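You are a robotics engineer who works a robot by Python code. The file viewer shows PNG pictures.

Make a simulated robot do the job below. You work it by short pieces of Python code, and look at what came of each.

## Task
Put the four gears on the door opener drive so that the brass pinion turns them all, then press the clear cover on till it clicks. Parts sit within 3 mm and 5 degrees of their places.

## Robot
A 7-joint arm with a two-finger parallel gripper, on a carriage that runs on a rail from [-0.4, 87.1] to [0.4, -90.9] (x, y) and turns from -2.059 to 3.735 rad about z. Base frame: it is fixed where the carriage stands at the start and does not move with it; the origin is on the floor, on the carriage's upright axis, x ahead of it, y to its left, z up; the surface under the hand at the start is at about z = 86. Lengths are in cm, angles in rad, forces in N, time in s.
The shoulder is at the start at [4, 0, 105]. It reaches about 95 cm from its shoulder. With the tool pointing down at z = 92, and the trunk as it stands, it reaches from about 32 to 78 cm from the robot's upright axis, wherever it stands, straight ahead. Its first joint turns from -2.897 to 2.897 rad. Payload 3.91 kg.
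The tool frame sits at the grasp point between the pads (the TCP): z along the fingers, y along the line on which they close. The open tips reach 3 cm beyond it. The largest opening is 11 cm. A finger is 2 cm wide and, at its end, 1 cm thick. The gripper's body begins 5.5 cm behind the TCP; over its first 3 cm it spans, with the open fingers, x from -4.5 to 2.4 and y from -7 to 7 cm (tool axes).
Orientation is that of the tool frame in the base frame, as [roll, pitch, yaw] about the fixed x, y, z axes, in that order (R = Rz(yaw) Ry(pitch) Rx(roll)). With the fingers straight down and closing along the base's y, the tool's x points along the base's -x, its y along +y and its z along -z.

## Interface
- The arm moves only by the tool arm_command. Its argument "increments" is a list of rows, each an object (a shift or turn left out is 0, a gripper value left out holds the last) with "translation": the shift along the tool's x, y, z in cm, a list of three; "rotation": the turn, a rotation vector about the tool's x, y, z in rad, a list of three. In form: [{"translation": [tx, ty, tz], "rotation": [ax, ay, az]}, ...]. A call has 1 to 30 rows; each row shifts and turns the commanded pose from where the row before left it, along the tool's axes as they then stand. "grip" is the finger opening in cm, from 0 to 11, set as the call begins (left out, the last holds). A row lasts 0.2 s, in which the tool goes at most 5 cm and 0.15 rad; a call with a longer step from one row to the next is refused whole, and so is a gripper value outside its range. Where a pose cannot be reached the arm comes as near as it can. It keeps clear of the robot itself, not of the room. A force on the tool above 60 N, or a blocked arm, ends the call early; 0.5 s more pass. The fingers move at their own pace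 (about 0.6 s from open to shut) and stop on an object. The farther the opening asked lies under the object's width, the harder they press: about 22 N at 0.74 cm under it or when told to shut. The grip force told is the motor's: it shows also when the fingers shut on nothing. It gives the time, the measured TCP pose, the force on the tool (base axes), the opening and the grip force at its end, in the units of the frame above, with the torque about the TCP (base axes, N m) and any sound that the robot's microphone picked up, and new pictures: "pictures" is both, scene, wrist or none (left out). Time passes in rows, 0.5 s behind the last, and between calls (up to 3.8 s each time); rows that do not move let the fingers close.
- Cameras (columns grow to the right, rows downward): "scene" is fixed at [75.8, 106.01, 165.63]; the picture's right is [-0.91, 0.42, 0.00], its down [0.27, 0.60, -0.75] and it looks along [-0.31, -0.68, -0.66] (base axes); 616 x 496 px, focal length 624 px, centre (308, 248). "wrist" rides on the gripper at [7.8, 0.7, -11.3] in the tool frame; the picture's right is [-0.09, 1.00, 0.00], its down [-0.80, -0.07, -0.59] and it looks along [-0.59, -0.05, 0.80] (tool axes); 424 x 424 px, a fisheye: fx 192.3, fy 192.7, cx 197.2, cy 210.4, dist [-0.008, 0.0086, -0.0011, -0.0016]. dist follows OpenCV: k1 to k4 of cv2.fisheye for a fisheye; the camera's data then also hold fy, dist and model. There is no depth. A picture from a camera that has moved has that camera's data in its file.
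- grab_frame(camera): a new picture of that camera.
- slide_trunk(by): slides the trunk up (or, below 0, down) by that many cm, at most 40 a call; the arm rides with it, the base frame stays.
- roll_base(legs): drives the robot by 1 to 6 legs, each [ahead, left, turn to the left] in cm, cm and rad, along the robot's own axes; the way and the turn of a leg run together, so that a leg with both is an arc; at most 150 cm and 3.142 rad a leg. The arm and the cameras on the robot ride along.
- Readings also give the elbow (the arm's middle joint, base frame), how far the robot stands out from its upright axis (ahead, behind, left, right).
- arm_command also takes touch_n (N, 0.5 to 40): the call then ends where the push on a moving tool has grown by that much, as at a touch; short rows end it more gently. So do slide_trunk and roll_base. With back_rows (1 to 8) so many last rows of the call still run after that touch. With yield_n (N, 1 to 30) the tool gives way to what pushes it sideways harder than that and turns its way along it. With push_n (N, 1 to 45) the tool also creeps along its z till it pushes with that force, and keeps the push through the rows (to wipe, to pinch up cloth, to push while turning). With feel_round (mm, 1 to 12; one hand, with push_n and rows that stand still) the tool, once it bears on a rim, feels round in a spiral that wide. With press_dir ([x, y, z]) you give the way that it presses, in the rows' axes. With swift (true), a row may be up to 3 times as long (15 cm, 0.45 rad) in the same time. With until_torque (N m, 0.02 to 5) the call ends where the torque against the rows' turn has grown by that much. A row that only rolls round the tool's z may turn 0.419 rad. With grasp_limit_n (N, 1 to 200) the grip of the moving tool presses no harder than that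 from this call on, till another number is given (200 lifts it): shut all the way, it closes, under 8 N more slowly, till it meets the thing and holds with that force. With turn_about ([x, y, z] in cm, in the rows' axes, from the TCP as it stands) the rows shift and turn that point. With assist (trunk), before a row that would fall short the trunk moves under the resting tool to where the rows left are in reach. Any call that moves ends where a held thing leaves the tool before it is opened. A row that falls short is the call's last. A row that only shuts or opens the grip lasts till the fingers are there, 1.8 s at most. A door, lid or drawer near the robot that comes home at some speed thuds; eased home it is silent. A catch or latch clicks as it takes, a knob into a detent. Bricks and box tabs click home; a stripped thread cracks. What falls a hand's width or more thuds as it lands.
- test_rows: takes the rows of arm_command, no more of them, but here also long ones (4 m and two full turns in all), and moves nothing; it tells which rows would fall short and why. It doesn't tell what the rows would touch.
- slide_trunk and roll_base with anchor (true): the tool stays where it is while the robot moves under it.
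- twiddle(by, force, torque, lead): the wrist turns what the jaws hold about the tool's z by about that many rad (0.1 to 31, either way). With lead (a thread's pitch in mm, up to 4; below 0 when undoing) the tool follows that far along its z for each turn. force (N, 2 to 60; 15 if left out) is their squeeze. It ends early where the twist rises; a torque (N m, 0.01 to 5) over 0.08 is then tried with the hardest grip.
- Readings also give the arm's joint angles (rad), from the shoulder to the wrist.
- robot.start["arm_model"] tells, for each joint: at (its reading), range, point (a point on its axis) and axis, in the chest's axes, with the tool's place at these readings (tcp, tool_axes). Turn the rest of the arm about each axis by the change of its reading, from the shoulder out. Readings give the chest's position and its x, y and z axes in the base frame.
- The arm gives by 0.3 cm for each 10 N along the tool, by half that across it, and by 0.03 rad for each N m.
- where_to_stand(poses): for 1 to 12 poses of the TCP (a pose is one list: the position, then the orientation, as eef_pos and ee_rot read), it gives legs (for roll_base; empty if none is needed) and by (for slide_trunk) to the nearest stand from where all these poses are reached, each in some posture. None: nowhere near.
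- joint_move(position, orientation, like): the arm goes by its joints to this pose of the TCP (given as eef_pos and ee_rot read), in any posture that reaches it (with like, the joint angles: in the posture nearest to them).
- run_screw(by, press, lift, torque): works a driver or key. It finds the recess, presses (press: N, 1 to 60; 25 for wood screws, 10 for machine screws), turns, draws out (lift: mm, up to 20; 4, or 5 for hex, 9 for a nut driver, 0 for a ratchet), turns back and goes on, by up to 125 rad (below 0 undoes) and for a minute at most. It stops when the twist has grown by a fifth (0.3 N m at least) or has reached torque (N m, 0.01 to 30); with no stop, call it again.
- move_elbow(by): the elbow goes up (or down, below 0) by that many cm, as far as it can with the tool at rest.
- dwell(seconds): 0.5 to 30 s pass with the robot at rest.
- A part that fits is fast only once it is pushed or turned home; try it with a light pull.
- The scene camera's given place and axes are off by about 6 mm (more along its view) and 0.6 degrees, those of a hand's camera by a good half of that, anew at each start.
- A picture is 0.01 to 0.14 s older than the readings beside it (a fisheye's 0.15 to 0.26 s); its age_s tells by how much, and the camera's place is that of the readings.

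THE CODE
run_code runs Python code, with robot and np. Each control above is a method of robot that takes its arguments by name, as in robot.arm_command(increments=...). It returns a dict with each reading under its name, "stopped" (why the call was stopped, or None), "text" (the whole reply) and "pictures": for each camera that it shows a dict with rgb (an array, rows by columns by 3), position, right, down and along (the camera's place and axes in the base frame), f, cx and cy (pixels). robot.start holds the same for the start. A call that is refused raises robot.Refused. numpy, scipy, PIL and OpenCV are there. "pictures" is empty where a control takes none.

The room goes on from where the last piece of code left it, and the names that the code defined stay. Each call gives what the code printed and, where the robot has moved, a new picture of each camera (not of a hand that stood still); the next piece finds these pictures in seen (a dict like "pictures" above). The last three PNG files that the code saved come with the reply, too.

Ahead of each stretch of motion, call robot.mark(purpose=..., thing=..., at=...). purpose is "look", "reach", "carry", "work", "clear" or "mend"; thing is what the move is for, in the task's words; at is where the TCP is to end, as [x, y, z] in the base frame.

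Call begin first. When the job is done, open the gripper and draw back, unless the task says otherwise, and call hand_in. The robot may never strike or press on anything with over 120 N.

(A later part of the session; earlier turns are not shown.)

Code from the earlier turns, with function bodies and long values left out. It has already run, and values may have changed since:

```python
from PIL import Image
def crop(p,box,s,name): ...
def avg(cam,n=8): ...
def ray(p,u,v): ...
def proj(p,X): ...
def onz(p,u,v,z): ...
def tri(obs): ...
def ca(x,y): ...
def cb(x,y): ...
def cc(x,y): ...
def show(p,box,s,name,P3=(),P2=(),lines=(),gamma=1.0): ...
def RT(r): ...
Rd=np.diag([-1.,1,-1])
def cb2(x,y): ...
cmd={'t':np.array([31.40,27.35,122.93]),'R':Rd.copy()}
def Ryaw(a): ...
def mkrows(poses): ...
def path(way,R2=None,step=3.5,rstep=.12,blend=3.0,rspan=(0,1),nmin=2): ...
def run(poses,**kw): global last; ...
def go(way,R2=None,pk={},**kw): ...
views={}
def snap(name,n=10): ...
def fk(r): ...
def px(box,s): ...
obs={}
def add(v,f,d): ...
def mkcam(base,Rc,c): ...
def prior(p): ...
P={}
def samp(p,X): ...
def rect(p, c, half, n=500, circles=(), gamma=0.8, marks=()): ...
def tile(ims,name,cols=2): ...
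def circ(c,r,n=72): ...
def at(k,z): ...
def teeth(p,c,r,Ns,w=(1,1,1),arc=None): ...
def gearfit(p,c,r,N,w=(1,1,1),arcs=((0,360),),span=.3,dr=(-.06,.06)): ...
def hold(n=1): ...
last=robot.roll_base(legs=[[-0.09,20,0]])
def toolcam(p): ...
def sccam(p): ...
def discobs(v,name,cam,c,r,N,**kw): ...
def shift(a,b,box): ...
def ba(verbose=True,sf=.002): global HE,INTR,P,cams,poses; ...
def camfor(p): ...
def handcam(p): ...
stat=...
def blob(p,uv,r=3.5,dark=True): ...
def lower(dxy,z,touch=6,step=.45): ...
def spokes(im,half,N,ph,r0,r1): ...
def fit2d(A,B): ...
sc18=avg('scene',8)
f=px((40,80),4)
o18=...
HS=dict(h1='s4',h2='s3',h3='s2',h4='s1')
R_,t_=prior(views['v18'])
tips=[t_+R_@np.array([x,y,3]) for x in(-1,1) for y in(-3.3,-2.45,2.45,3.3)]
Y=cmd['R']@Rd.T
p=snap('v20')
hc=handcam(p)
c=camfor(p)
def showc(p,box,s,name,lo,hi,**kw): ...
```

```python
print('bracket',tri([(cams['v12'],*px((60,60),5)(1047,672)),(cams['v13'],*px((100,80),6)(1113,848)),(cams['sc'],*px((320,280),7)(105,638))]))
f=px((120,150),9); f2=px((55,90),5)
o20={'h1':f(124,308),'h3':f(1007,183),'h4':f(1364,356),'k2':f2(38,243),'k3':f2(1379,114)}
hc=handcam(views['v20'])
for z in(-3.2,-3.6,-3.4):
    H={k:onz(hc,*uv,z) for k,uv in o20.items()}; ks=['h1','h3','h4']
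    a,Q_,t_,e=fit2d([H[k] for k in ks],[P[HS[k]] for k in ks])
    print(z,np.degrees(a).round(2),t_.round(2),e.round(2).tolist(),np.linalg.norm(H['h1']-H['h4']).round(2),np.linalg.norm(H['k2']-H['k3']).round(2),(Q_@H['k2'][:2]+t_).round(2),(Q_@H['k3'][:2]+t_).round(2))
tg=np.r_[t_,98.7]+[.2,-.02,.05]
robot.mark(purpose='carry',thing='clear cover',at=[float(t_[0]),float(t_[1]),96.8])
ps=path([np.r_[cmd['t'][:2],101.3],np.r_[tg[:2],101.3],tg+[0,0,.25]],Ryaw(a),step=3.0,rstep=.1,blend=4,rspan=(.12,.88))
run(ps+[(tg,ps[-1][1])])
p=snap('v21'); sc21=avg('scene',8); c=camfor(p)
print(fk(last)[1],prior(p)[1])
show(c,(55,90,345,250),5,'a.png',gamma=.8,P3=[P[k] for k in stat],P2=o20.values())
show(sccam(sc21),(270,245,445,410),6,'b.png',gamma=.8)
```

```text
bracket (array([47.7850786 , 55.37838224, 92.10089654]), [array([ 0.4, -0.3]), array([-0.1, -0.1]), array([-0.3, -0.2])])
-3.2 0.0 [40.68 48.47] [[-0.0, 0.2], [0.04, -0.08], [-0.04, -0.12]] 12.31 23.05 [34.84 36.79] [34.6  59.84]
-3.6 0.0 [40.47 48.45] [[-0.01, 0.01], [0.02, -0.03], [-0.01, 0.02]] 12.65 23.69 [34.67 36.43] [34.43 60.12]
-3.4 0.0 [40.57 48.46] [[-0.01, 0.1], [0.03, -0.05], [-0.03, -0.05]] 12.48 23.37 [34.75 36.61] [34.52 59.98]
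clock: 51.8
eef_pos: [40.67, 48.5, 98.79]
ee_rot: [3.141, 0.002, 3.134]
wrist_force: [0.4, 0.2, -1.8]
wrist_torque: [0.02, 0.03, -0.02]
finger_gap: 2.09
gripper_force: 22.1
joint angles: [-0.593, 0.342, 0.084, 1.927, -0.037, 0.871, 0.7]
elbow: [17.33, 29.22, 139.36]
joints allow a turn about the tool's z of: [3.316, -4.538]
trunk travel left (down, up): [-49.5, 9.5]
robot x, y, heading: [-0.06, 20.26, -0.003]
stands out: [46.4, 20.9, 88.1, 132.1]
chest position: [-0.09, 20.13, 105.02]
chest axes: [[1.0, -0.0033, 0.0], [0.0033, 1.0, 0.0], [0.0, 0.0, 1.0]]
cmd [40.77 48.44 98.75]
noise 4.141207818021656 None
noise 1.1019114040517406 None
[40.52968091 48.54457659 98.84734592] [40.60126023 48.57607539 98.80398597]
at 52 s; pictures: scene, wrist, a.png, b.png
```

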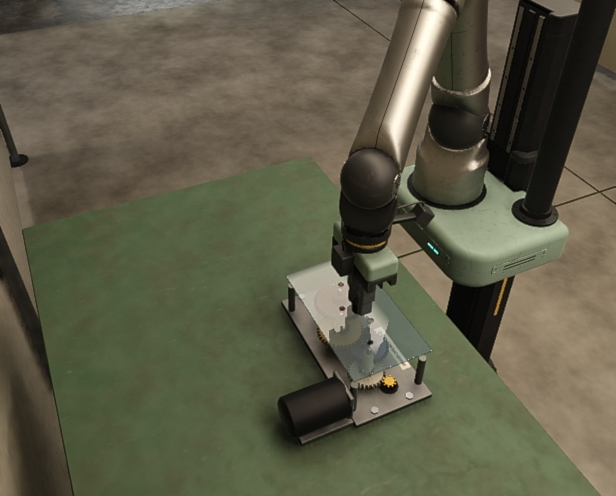

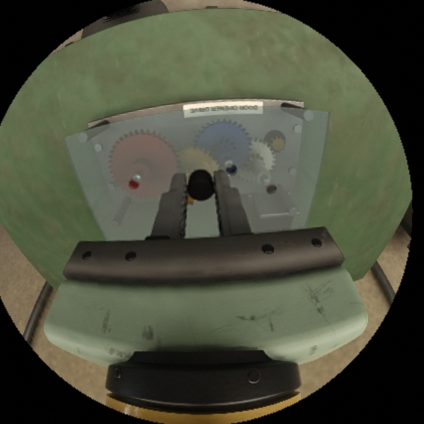

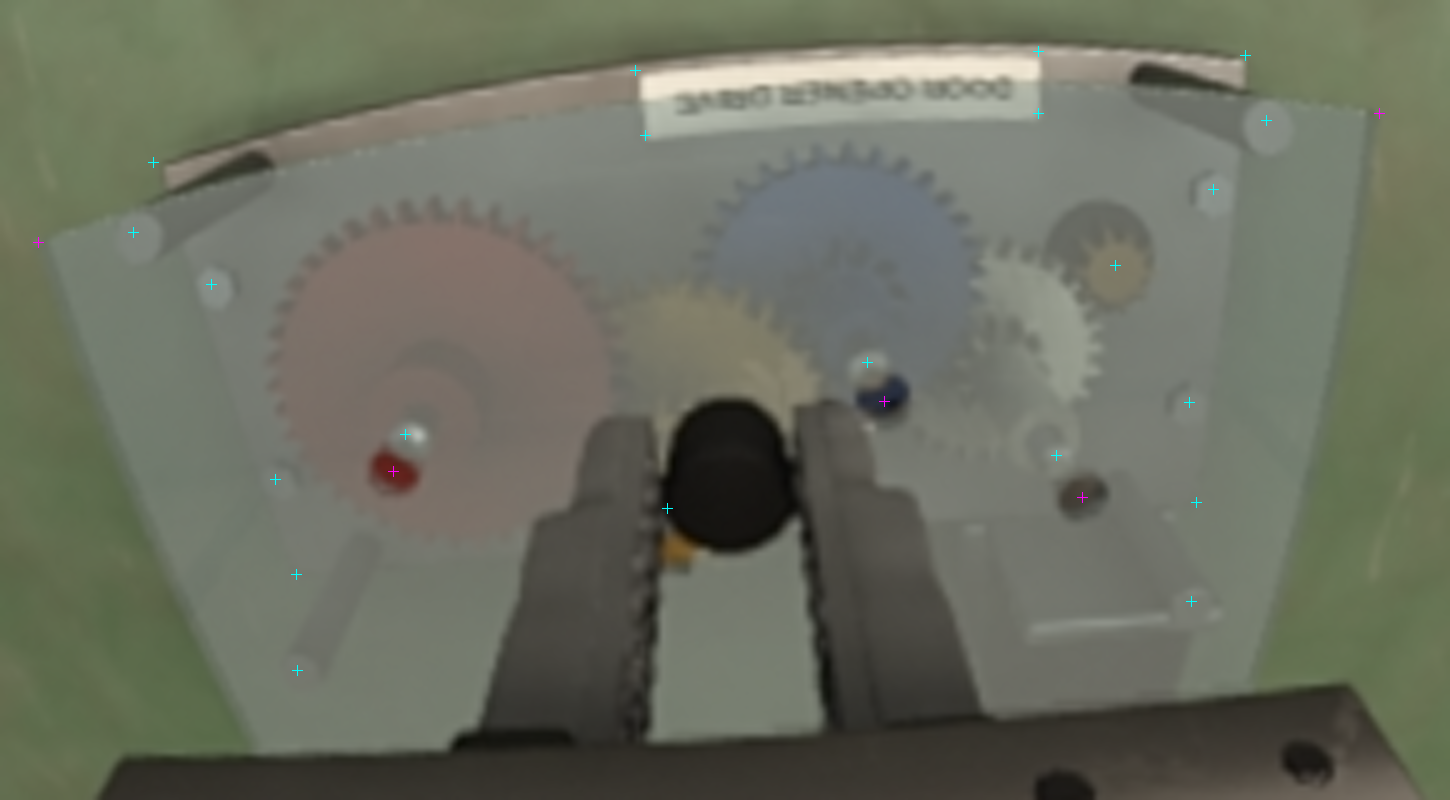

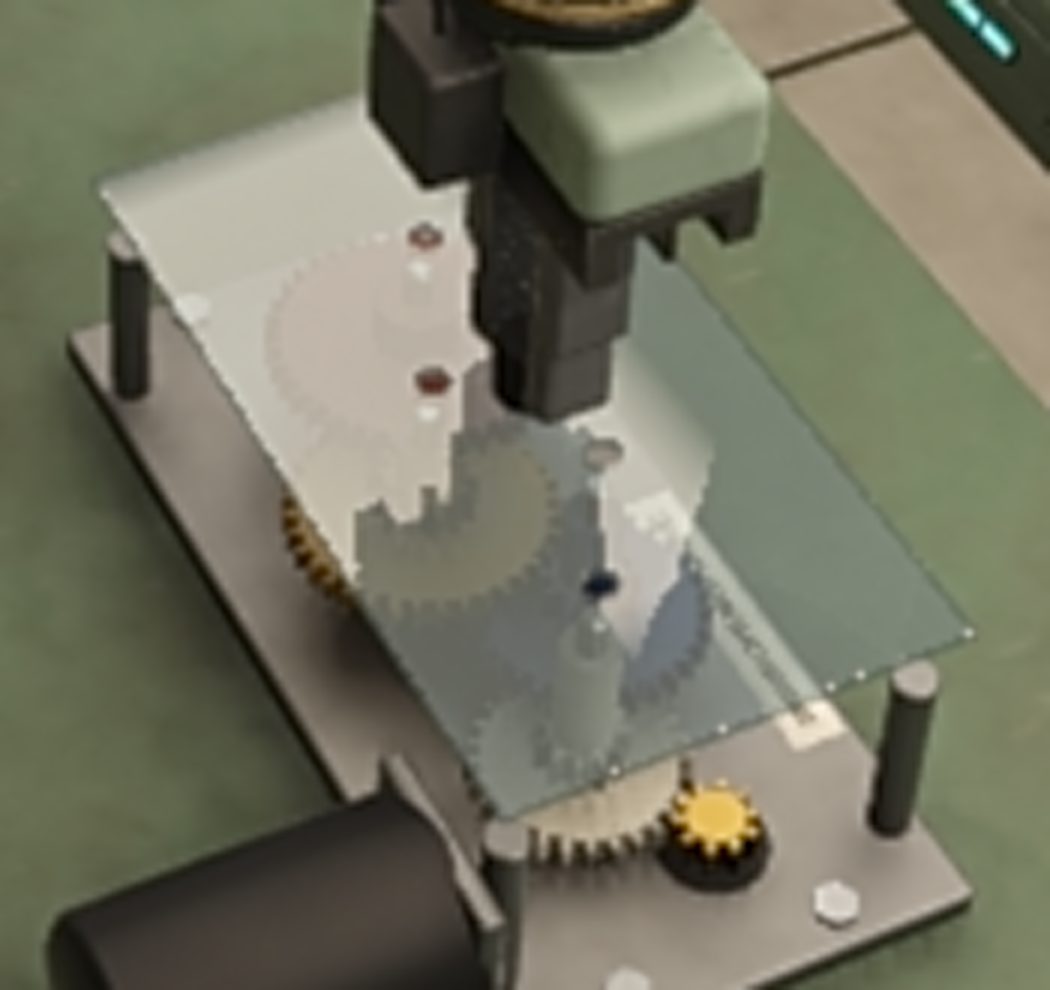

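```python
f2=px((55,90),5); f3=px((270,245),6)
add('v21',f2,{'L1':(639,74),'L2':(647,139),'L3':(1040,119),'L4':(1040,56),'pC':(1268,127),'pA':(138,238),'bA':(214,290),'bC':(1215,195),'pin':(1115,270),'pD':(1191,605),'s2':(869,368),'s4':(408,439),
  'H1':(393,472),'H3':(883,398),'H4':(1082,496),'K3':(1374,111)})
add('sc',f3,{'H1':(425,236),'H3':(602,451),'H4':(600,584),'K3':(975,634)})
ba(False)
for k,s in(('H1','s4'),('H3','s2'),('H4','s1')): print(k,P[k].round(2),(P[s]-P[k]).round(2),(proj(cams['sc'],P[k])-obs[('sc',k)]).round(2))
print(P['K3'])
for k,q,s in(('H1',(425,236),'s4'),('H2',(433,381),'s3'),('H3',(602,451),'s2'),('H4',(600,584),'s1')): print(k,(P[s]-onz(cams['sc'],*f3(*q),95.3)).round(2))
show(sccam(sc21),(330,275,385,360),12,'b.png',gamma=1.2,lines=[[at(k,92.8),at(k,95.3)] for k in('s1','s2','s3','s4')])
showc(cams['v21'],(120,150,290,220),9,'a.png',50,150,lines=[circ(at(k,95.3),.42) for k in('s1','s2','s3','s4')])
```

```text
cost 92.05044947657561 582 he [-0.2036 -0.1974  0.2193  0.0054 -0.0053 -0.0002] [0.084 0.037 0.158 0.002 0.002 0.002] sc [-0.817 -0.662 -0.171 -0.002 -0.    -0.004] fing [ 0.18 -0.04] intr [ 0.0002  0.      0.0949 -0.2202  0.0004  0.0001]
v0 [ 31.44  27.41 123.01] -cmd [0.04 0.06 0.08] [ 0.031  0.029  0.014  0.001 -0.    -0.   ]
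v1 [30.29 27.4  97.3 ] -cmd [ 0.04 -0.    0.3 ] [ 0.176 -0.004  0.424  0.002 -0.001  0.001]
v2 [30.28 27.43 91.4 ] -cmd [-0.14  0.02 -0.1 ] [ 0.008 -0.02  -0.025 -0.001  0.     0.   ]
v3 [ 35.37  47.28 101.51] -cmd [-0.14  0.06 -0.13] [-0.007  0.076  0.005  0.001  0.001  0.001]
v4 [41.86 54.73 99.8 ] -cmd [-0.2  -0.1  -0.14] [-0.012  0.     0.041 -0.    -0.003 -0.008]
v5 [42.   54.96 92.77] -cmd [-0.13 -0.01 -0.01] [-0.086 -0.021  0.     0.001 -0.     0.   ]
v7 [35.31 72.13 91.79] -cmd [-0.1  -0.16  0.02] [ 0.042  0.041 -0.028 -0.001  0.     0.001]
v8 [ 39.85  51.14 100.58] -cmd [-0.06 -0.09  0.3 ] [-0.038 -0.061  0.32  -0.    -0.    -0.001]
v9 [39.86 51.2  94.16] -cmd [-0.06 -0.05 -0.  ] [ 0.034 -0.061  0.003 -0.001 -0.    -0.001]
v10 [39.81 27.34 91.26] -cmd [-0.3   0.14 -0.22] [ 0.04  -0.036  0.019  0.001 -0.001 -0.008]
v12 [ 42.57  47.3  100.25] -cmd [-0.17  0.04  0.23] [ 0.009  0.034 -0.001 -0.    -0.     0.001]
v13 [42.69 47.21 94.92] -cmd [-0.13 -0.01 -0.01] [ 0.067 -0.04  -0.012 -0.    -0.    -0.   ]
v21 [40.5  48.55 98.81] -cmd [-0.27  0.11  0.06] [-0.097 -0.028  0.003 -0.     0.     0.   ]
H1 [40.36 42.53 95.25] [ 0.04 -0.1  -1.37] [0.03 0.03]
H3 [39.82 51.26 95.24] [ 0.02 -0.04 -1.35] [-0.03 -0.01]
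H4 [41.99 55.04 95.25] [ 0.   -0.08 -1.36] [-0.14 -0.05]
[34.52754079 60.15803465 95.19211224]
H1 [ 0.01 -0.14 -1.42]
H2 [-0.01 -0.12 -1.41]
H3 [-0.01 -0.1  -1.41]
H4 [-0.01 -0.13 -1.41]
at 52 s; pictures: b.png, a.png
```

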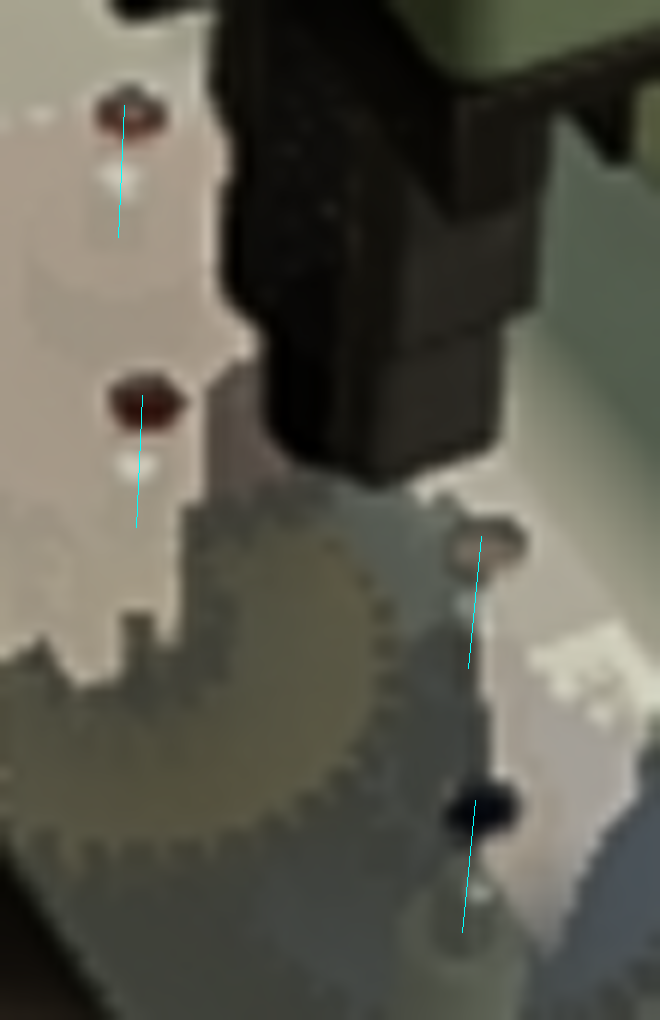

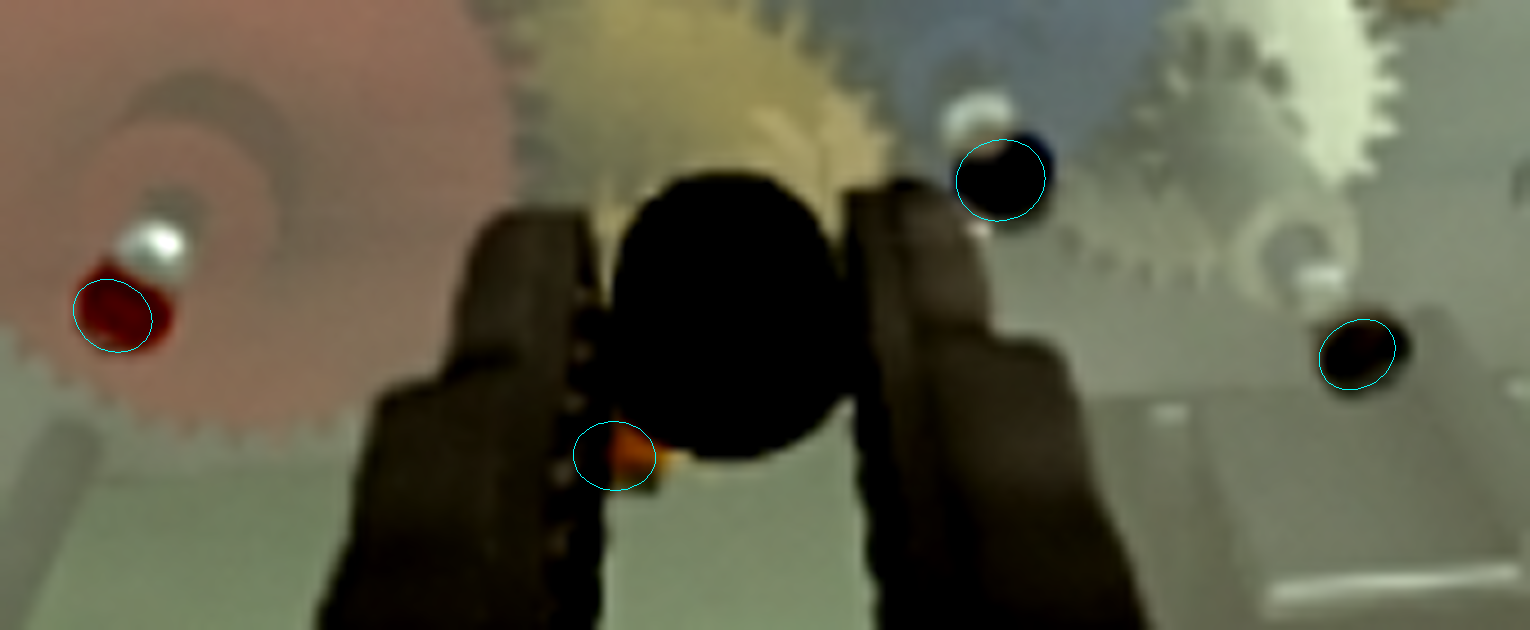

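```python
r=lower((.01,-.08),96.3,touch=6,step=.3)
print(fk(r)[1])
p=snap('v22'); sc22=avg('scene',6); c=camfor(p)
show(c,(55,90,345,250),5,'a.png',gamma=.8,P2=o20.values())
show(sccam(sc22),(270,245,445,410),6,'b.png',gamma=.8)
```

```text
clock: 53.9
eef_pos: [40.51, 48.52, 96.99]
ee_rot: [3.141, 0.001, 3.134]
wrist_force: [-0.3, 2.6, -3.5]
wrist_torque: [-0.12, -0.03, -0.09]
finger_gap: 2.09
gripper_force: 22.3
joint angles: [-0.593, 0.37, 0.082, 1.944, -0.04, 0.827, 0.7]
elbow: [18.25, 30.05, 139.17]
joints allow a turn about the tool's z of: [3.316, -4.538]
trunk travel left (down, up): [-49.5, 9.5]
robot x, y, heading: [-0.06, 20.26, -0.003]
stands out: [46.5, 20.9, 88.1, 132.1]
chest position: [-0.08, 20.14, 105.01]
chest axes: [[1.0, -0.0033, -0.0001], [0.0033, 1.0, -0.0002], [0.0001, 0.0002, 1.0]]
heard: snap
stopped in row 8: the force on the tool changed by as much as was asked; the commanded pose now lies on the row's line, as far along as the tool got
cmd [40.78 48.36 96.3 ]
[40.5924188 48.4866938 97.0292521]
noise 5.030042700763358 None
noise 1.1004755218361308 None
at 54 s; pictures: scene, wrist, a.png, b.png
```

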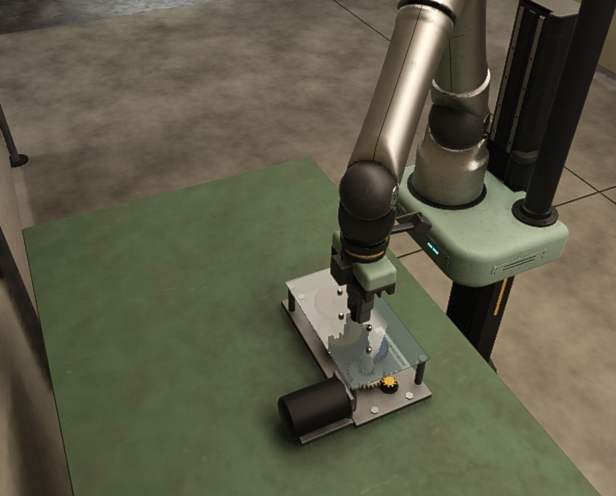

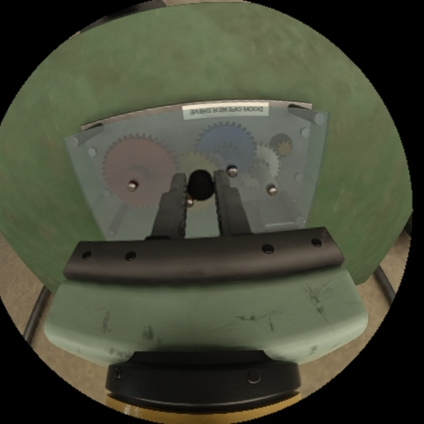

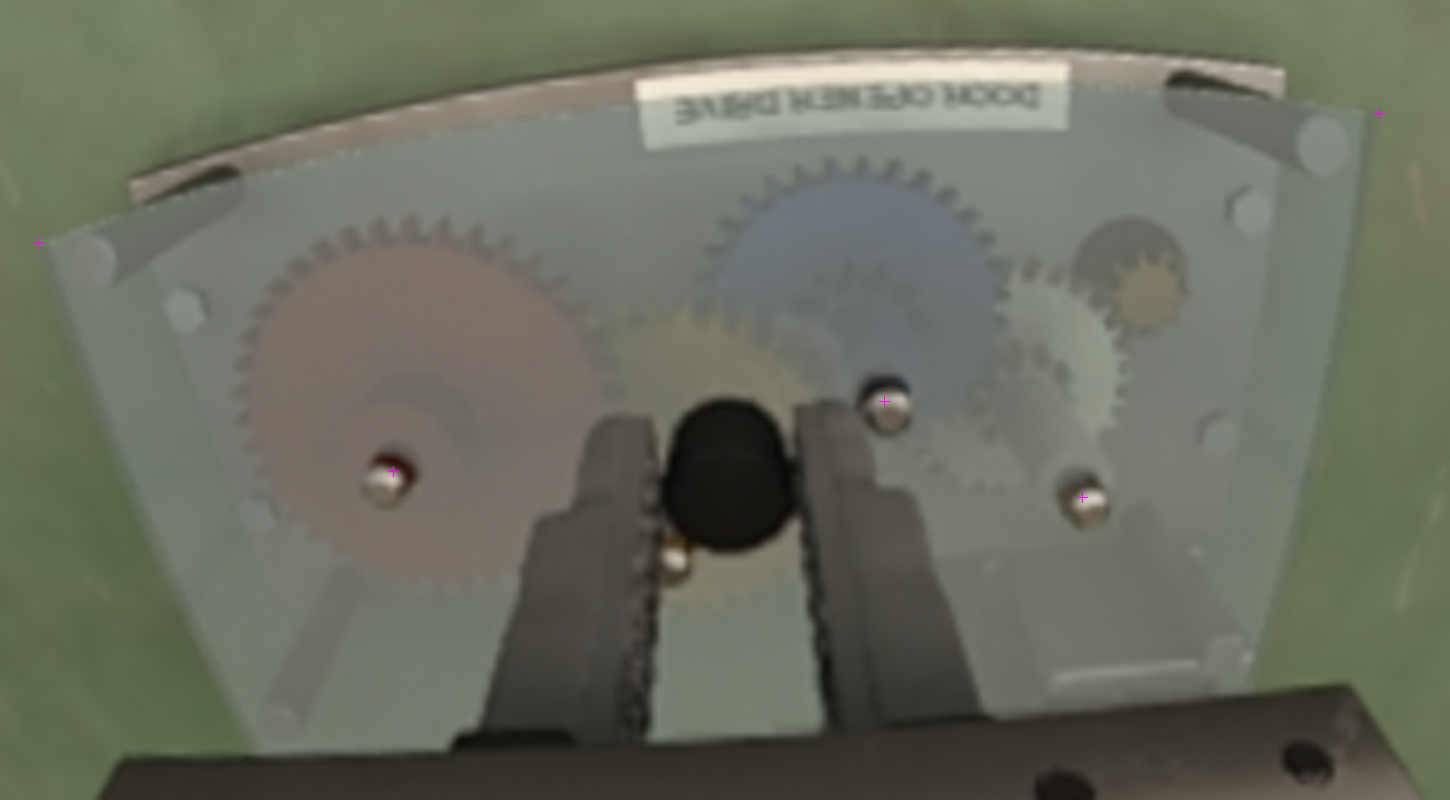

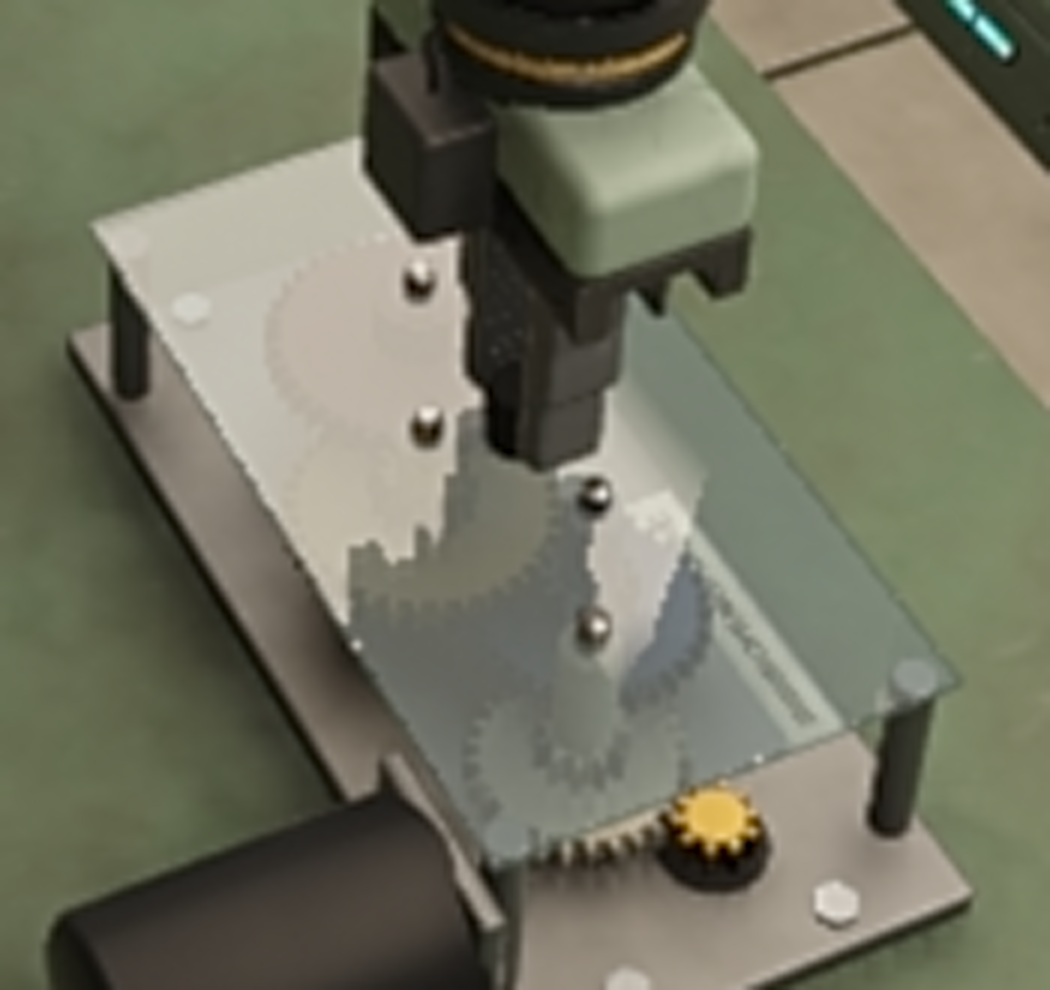

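```python
robot.mark(purpose='work',thing='clear cover',at=[40.55,48.5,96.8])
a=cmd['t']+[0,.04,0]
r=run([(a-[0,0,d],cmd['R']) for d in(.15,.3,.45,.6,.6,.6)],touch_n=25)
print(fk(r)[1])
```

```text
clock: 55.2
eef_pos: [40.5, 48.51, 96.99]
ee_rot: [3.139, 0.001, 3.136]
wrist_force: [-4.3, -0.4, 12.2]
mean force: [-2.97, 0.48, 12.46]
wrist_torque: [0.02, 0.06, 0.0]
finger_gap: 2.09
gripper_force: 21.8
joint angles: [-0.593, 0.372, 0.084, 1.944, -0.04, 0.824, 0.7]
elbow: [18.41, 29.85, 139.27]
joints allow a turn about the tool's z of: [3.316, -4.538]
trunk travel left (down, up): [-49.5, 9.5]
robot x, y, heading: [-0.06, 20.26, -0.003]
stands out: [46.4, 20.9, 88.1, 132.1]
chest position: [-0.17, 20.02, 105.01]
chest axes: [[1.0, -0.0034, 0.0007], [0.0034, 1.0, 0.0003], [-0.0007, -0.0003, 1.0]]
cmd [40.78 48.4  96.41]
[40.48947474 48.47023574 96.98592437]
at 55 s; pictures: scene, wrist
```

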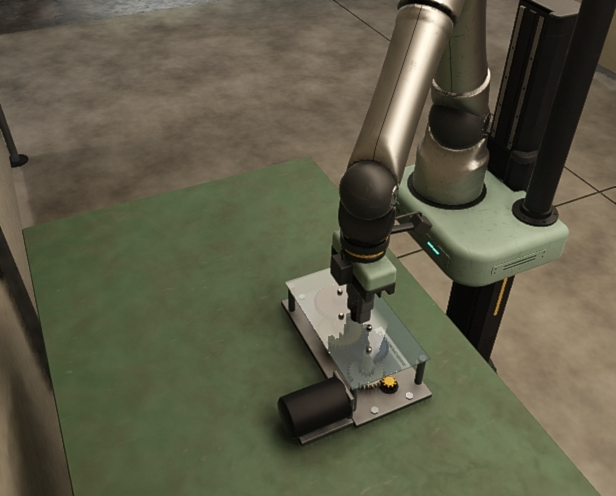

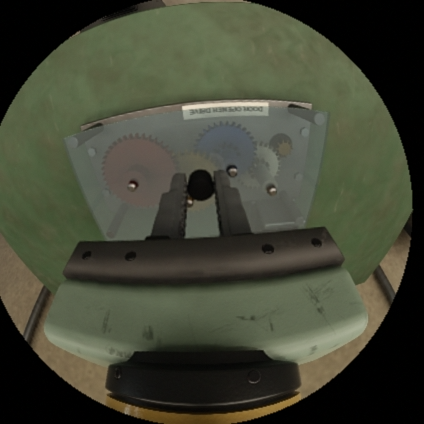

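```python
p=snap('v23',12); sc23=avg('scene',10); c=camfor(p)
showc(c,(55,90,345,250),5,'a.png',40,190)
def cr(p,box,s,g=.8):
    show(p,box,s,'tmp.jpg',gamma=g); return Image.open('tmp.jpg').copy()
tile([cr(sccam(q),b,16) for q in(sc18,sc23) for b in((278,274,306,302),(408,346,436,374),(340,373,368,401))],'b.png',3)
ed=lambda z:[np.r_[P['cA'][:2]+(P['cB']-P['cA'])[:2]*s,z] for s in np.linspace(0,1,20)]
e2=lambda z:[np.r_[P['cA'][:2]+(P['cC']-P['cA'])[:2]*s,z] for s in np.linspace(0,1,20)]
e3=lambda z:[np.r_[P['cC'][:2]+(P['cD']-P['cC'])[:2]*s,z] for s in np.linspace(0,1,20)]
show(cams['v7'],(60,160,130,245),11,'c.png',gamma=.6,lines=[e2(87.32),e2(86.32),e3(87.32),e3(86.32)])
```

```text
noise 4.071287751102066 None
noise 1.0995755855878868 None
at 55 s; pictures: a.png, b.png, c.png
```

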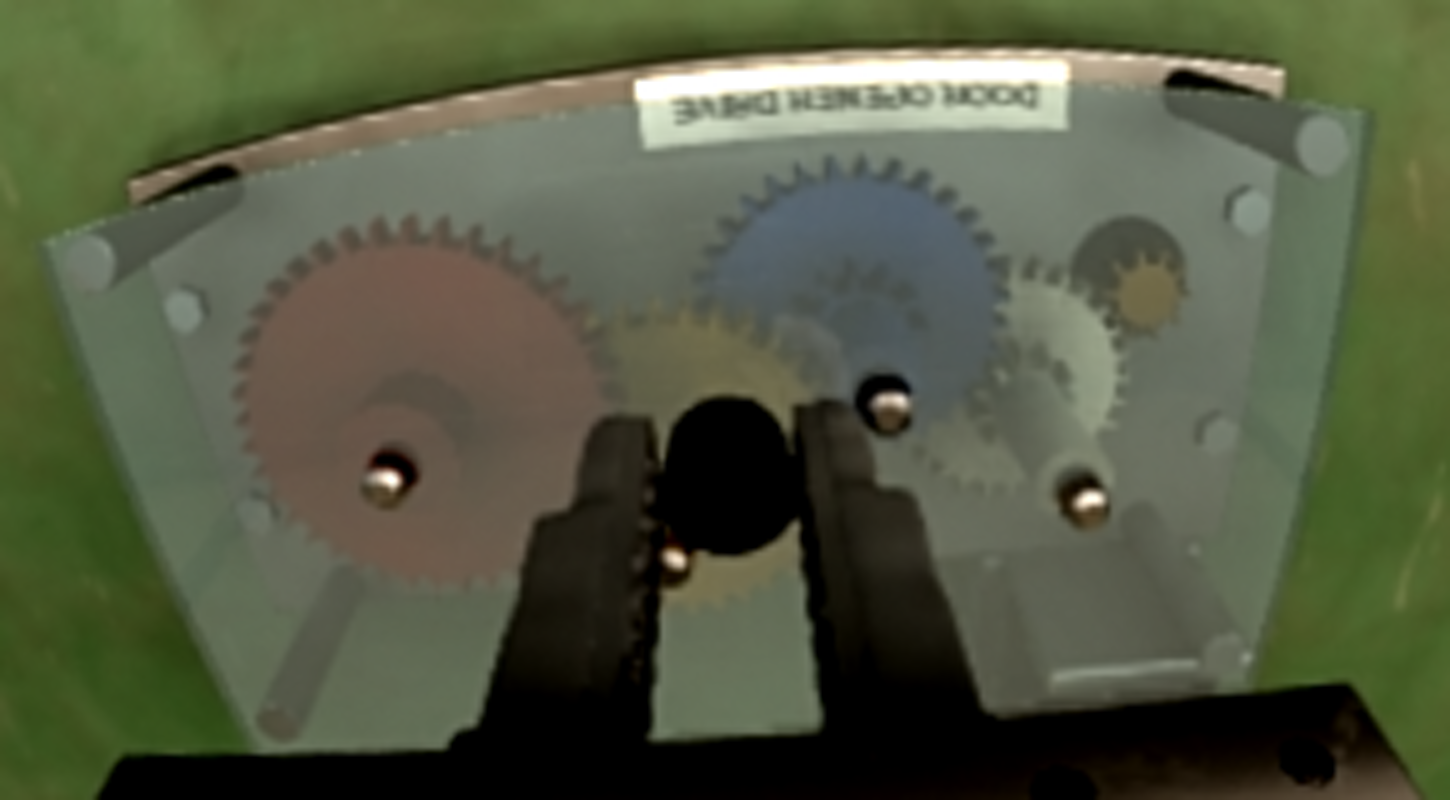

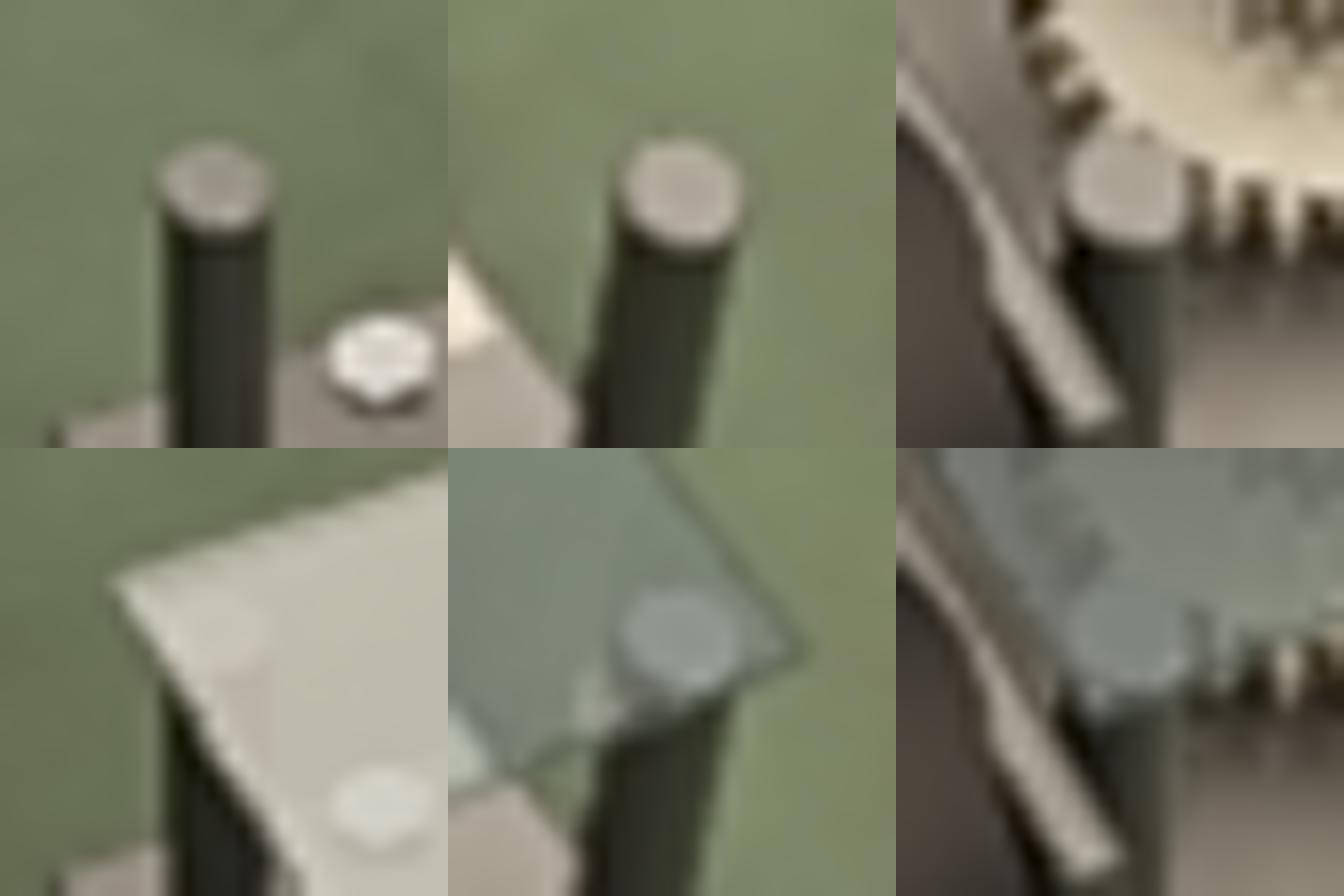

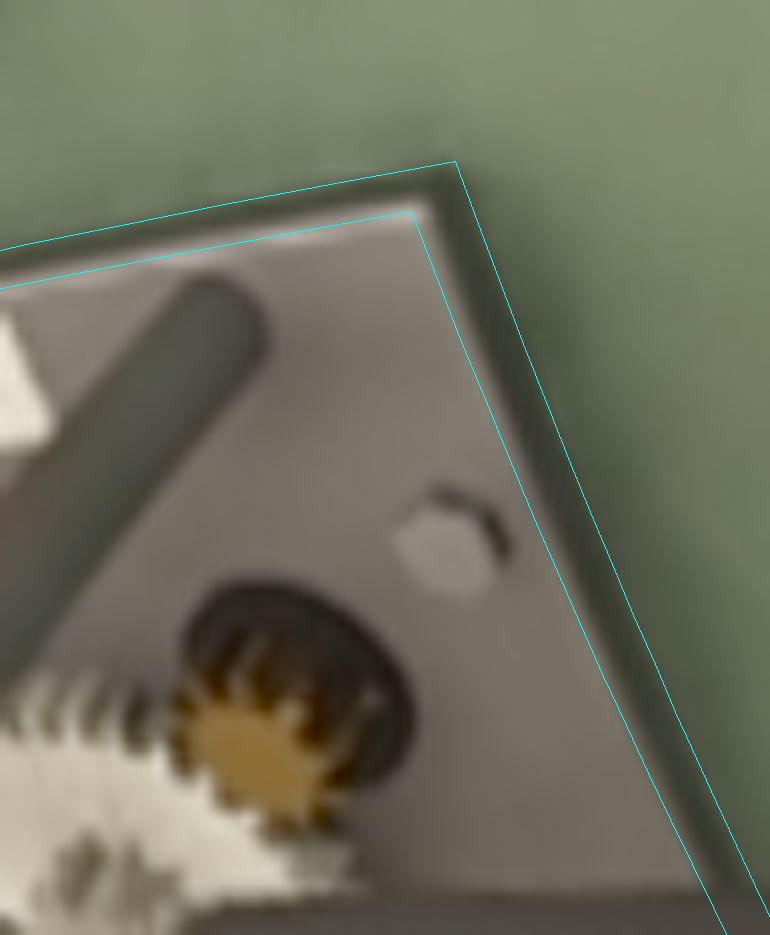

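```python
from scipy.ndimage import gaussian_filter
def sweep(a,b,x0,x1,y0,y1):
    out=[]
    for z in np.arange(85.8,87.21,.05):
        X=np.stack(np.meshgrid(np.arange(x0,x1,.08),np.arange(y0,y1,.08),[z],indexing='ij'),-1)[:,:,0]
        I=[np.log(samp(cams[v],X).sum(-1)) for v in(a,b)]; I=[(gaussian_filter(i,1.2)-gaussian_filter(i,5))[8:-8,8:-8] for i in I]
        out.append((np.corrcoef(I[0].ravel(),I[1].ravel())[0,1],z))
    return np.round(max(out),2)
print(sweep('v2','v5',24,32,35,48),sweep('v2','v9',24,32,35,48),sweep('v10','v9',24,32,32,44),sweep('v10','v13',25,31,30,44),sweep('v2','v3',24,32,33,42))
add('v23',f2,{'L1':(634,81),'L2':(643,150),'L3':(1068,129),'L4':(1069,61),'pC':(1321,143),'pA':(88,263),'bA':(182,311),'bC':(1251,212),'pin':(1148,293),'pD':(1222,655),'pB':(278,720),'bD':(1219,434),'s2':(887,407),'s4':(384,482),'s1':(1087,503),
  'Q3':(1374,110)})
obs[('sc','Q3')]=np.array(px((408,346),16)(355,201))
ba(False)
print(P['Q3'],P['K3'],P['k2'],P['k3'],[P[k][2].round(2) for k in('pA','pB','pC','pD')])
for z in(93.2,93.3,93.4):
    B=onz(cams['sc'],*px((278,274),16)(108,135),z); C=onz(cams['sc'],*obs[('sc','Q3')],z)
    A2=onz(cams['v23'],*f2(42,243),z); C2=onz(cams['v23'],*obs[('v23','Q3')],z)
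    print(z,(B-P['pB'])[:2].round(2),(C-P['pC'])[:2].round(2),(A2-P['pA'])[:2].round(2),(C2-P['pC'])[:2].round(2))
```

```text
code46:7: RuntimeWarning: invalid value encountered in log
  I=[np.log(samp(cams[v],X).sum(-1)) for v in(a,b)]; I=[(gaussian_filter(i,1.2)-gaussian_filter(i,5))[8:-8,8:-8] for i in I]
[ nan 85.8] [ 0.49 86.2 ] [ nan 85.8] [ nan 85.8] [ 0.64 86.25]
cost 98.97597305956111 616 he [-0.2043 -0.1956  0.224   0.0056 -0.0055 -0.0001] [0.084 0.037 0.158 0.002 0.002 0.002] sc [-0.834 -0.651 -0.133 -0.002 -0.    -0.003] fing [ 0.18 -0.04] intr [ 0.      0.      0.0862 -0.2113  0.0004  0.0001]
v0 [ 31.44  27.41 123.02] -cmd [0.04 0.06 0.09] [ 0.028  0.03   0.017  0.001 -0.     0.   ]
v1 [30.29 27.39 97.3 ] -cmd [ 0.04 -0.01  0.3 ] [ 0.175 -0.006  0.43   0.003 -0.001  0.002]
v2 [30.28 27.43 91.41] -cmd [-0.14  0.02 -0.09] [ 0.007 -0.018 -0.019 -0.001  0.     0.   ]
v3 [ 35.37  47.29 101.52] -cmd [-0.14  0.07 -0.12] [-0.012  0.077  0.014  0.001  0.001  0.001]
v4 [41.85 54.73 99.81] -cmd [-0.21 -0.1  -0.13] [-0.019  0.002  0.053 -0.    -0.003 -0.008]
v5 [42.   54.96 92.78] -cmd [-0.13 -0.01  0.  ] [-0.093 -0.018  0.01   0.001 -0.     0.   ]
v7 [35.31 72.13 91.8 ] -cmd [-0.1  -0.16  0.03] [ 0.04   0.039 -0.025 -0.001  0.     0.001]
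v8 [ 39.85  51.14 100.59] -cmd [-0.07 -0.09  0.31] [-0.043 -0.061  0.334  0.    -0.    -0.001]
v9 [39.85 51.2  94.17] -cmd [-0.07 -0.05  0.01] [ 0.028 -0.059  0.012 -0.    -0.    -0.001]
v10 [39.8  27.34 91.26] -cmd [-0.3   0.14 -0.22] [ 0.037 -0.035  0.028  0.001 -0.001 -0.008]
v12 [ 42.56  47.3  100.26] -cmd [-0.18  0.04  0.24] [ 0.005  0.036  0.01  -0.    -0.     0.001]
v13 [42.68 47.21 94.93] -cmd [-0.14 -0.01 -0.  ] [ 0.062 -0.038 -0.001 -0.    -0.    -0.   ]
v21 [40.5  48.55 98.82] -cmd [-0.28  0.11  0.07] [-0.103 -0.026  0.017 -0.     0.     0.   ]
v23 [40.56 48.49 97.  ] -cmd [-0.22  0.09  0.59] [ 0.042 -0.013 -0.078 -0.001 -0.    -0.001]
[34.5647899  60.09584568 93.37422333] [34.52010919 60.16044455 95.20361094] [52.2424283  34.63888356 86.66699452] [70.70915295 48.99314093 86.66999905] [np.float64(93.0), np.float64(92.99), np.float64(93.01), np.float64(92.99)]
93.2 [ 0.79 -0.94] [-0.85  0.71] [-0.67 -0.8 ] [-0.78  0.97]
93.3 [ 0.83 -0.85] [-0.79  0.78] [-0.68 -0.72] [-0.79  0.9 ]
93.4 [ 0.87 -0.75] [-0.74  0.84] [-0.69 -0.64] [-0.8   0.82]
at 55 s; pictures: none, as the robot has not moved
```

```python
a=np.r_[cmd['t'][:2]+[-.04,.02],97.15]
r=run([(a-[0,0,d],cmd['R']) for d in(.35,.1,0,0,0)])
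print(fk(r)[1])
sc24=avg('scene',6); print(shift(sc23,sc24,(283,268,315,286)),shift(sc23,sc24,(400,325,436,350)))
```

```text
clock: 56.3
eef_pos: [40.51, 48.51, 96.99]
ee_rot: [3.139, -0.001, 3.136]
wrist_force: [-0.6, 4.7, -8.1]
mean force: [-0.46, 4.33, -8.56]
wrist_torque: [0.01, 0.01, -0.08]
finger_gap: 2.09
gripper_force: 22.5
joint angles: [-0.59, 0.368, 0.084, 1.946, -0.037, 0.826, 0.696]
elbow: [18.1, 29.84, 139.07]
joints allow a turn about the tool's z of: [3.316, -4.538]
trunk travel left (down, up): [-49.5, 9.5]
robot x, y, heading: [-0.06, 20.27, -0.003]
stands out: [46.5, 20.9, 88.1, 132.1]
chest position: [-0.02, 20.04, 104.99]
chest axes: [[1.0, -0.0033, -0.0002], [0.0033, 1.0, -0.0005], [0.0002, 0.0005, 1.0]]
cmd [40.74 48.42 97.15]
[40.61357026 48.35369111 97.03330208]
noise 1.0999854175784445 None
Traceback (most recent call last):
  File "code47", line 5, in <module>
    sc24=avg('scene',6); print(shift(sc23,sc24,(283,268,315,286)),shift(sc23,sc24,(400,325,436,350)))
                                                                  ~~~~~^^^^^^^^^^^^^^^^^^^^^^^^^^^^^
  File "code15", line 6, in shift
    return cv2.findTransformECC(A,B,np.eye(2,3,dtype=np.float32),cv2.MOTION_TRANSLATION)[1][:,2]
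           ~~~~~~~~~~~~~~~~~~~~^^^^^^^^^^^^^^^^^^^^^^^^^^^^^^^^^^^^^^^^^^^^^^^^^^^^^^^^^
cv2.error: OpenCV(4.12.0) /io/opencv/modules/video/src/ecc.cpp:574: error: (-7:Iterations do not converge) NaN encountered. in function 'findTransformECC'
at 56 s; pictures: scene, wrist
```

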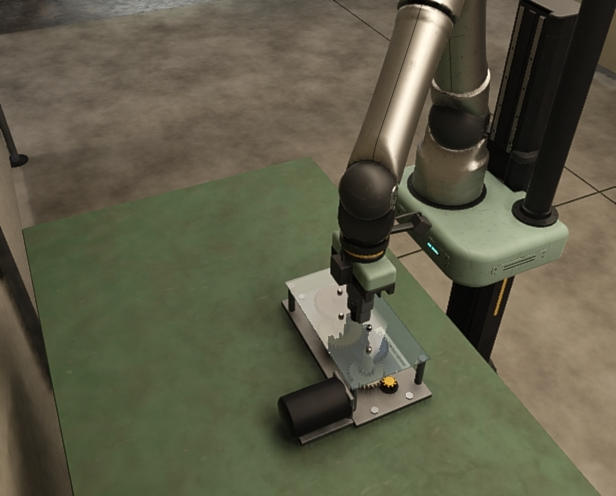

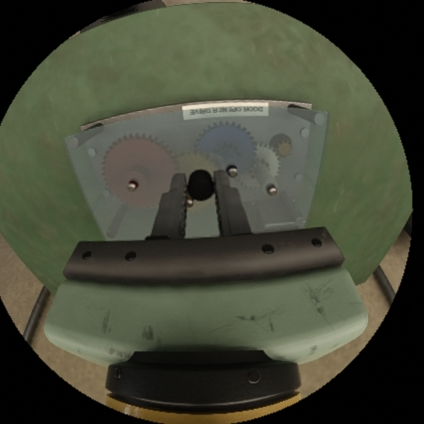

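```python
robot.mark(purpose='clear',thing='clear cover',at=[40.6,48.5,110])
run(hold(1),grip=2.9)
go([np.r_[cmd['t'][:2],110]],pk=dict(step=3.5))
p=snap('v25'); sc25=avg('scene',8)
show(sccam(sc25),(270,245,445,430),6,'b.png',gamma=.8)
showc(p,(100,95,310,205),7,'a.png',30,190)
tile([cr(sccam(q),b,16) for q in(sc23,sc25) for b in((278,274,306,302),(408,346,436,374),(340,373,368,401))],'c.png',3)
```

```text
clock: 57.3
eef_pos: [40.54, 48.4, 96.99]
ee_rot: [3.139, -0.001, 3.136]
wrist_force: [1.4, 0.5, -0.3]
mean force: [-0.29, 0.64, -0.92]
wrist_torque: [-0.05, 0.03, 0.02]
finger_gap: 2.89
gripper_force: 0.1
joint angles: [-0.592, 0.368, 0.084, 1.946, -0.038, 0.826, 0.696]
elbow: [18.1, 29.84, 139.07]
joints allow a turn about the tool's z of: [3.316, -4.538]
trunk travel left (down, up): [-49.5, 9.5]
robot x, y, heading: [-0.06, 20.26, -0.003]
stands out: [46.5, 20.9, 88.1, 132.1]
chest position: [-0.04, 20.0, 105.01]
chest axes: [[1.0, -0.0034, 0.0], [0.0034, 1.0, 0.0], [0.0, 0.0, 1.0]]
cmd [40.74 48.42 97.15]
clock: 58.9
eef_pos: [40.62, 48.44, 110.2]
ee_rot: [3.139, -0.001, 3.136]
wrist_force: [-0.1, 0.2, 0.0]
wrist_torque: [-0.01, 0.01, 0.03]
finger_gap: 2.89
gripper_force: 0.0
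joint angles: [-0.579, 0.213, 0.094, 1.761, -0.019, 1.164, 0.681]
elbow: [13.47, 26.87, 141.37]
joints allow a turn about the tool's z of: [2.443, -3.84]
trunk travel left (down, up): [-49.5, 9.5]
robot x, y, heading: [-0.06, 20.26, -0.003]
stands out: [46.1, 20.9, 88.1, 132.1]
chest position: [-0.04, 19.99, 105.0]
chest axes: [[1.0, -0.0033, 0.0], [0.0033, 1.0, 0.0], [0.0, 0.0, 1.0]]
cmd [ 40.74  48.42 110.  ]
noise 1.8683094001114549 None
noise 1.1016882875839107 None
at 59 s; pictures: scene, wrist, b.png, a.png, c.png
```

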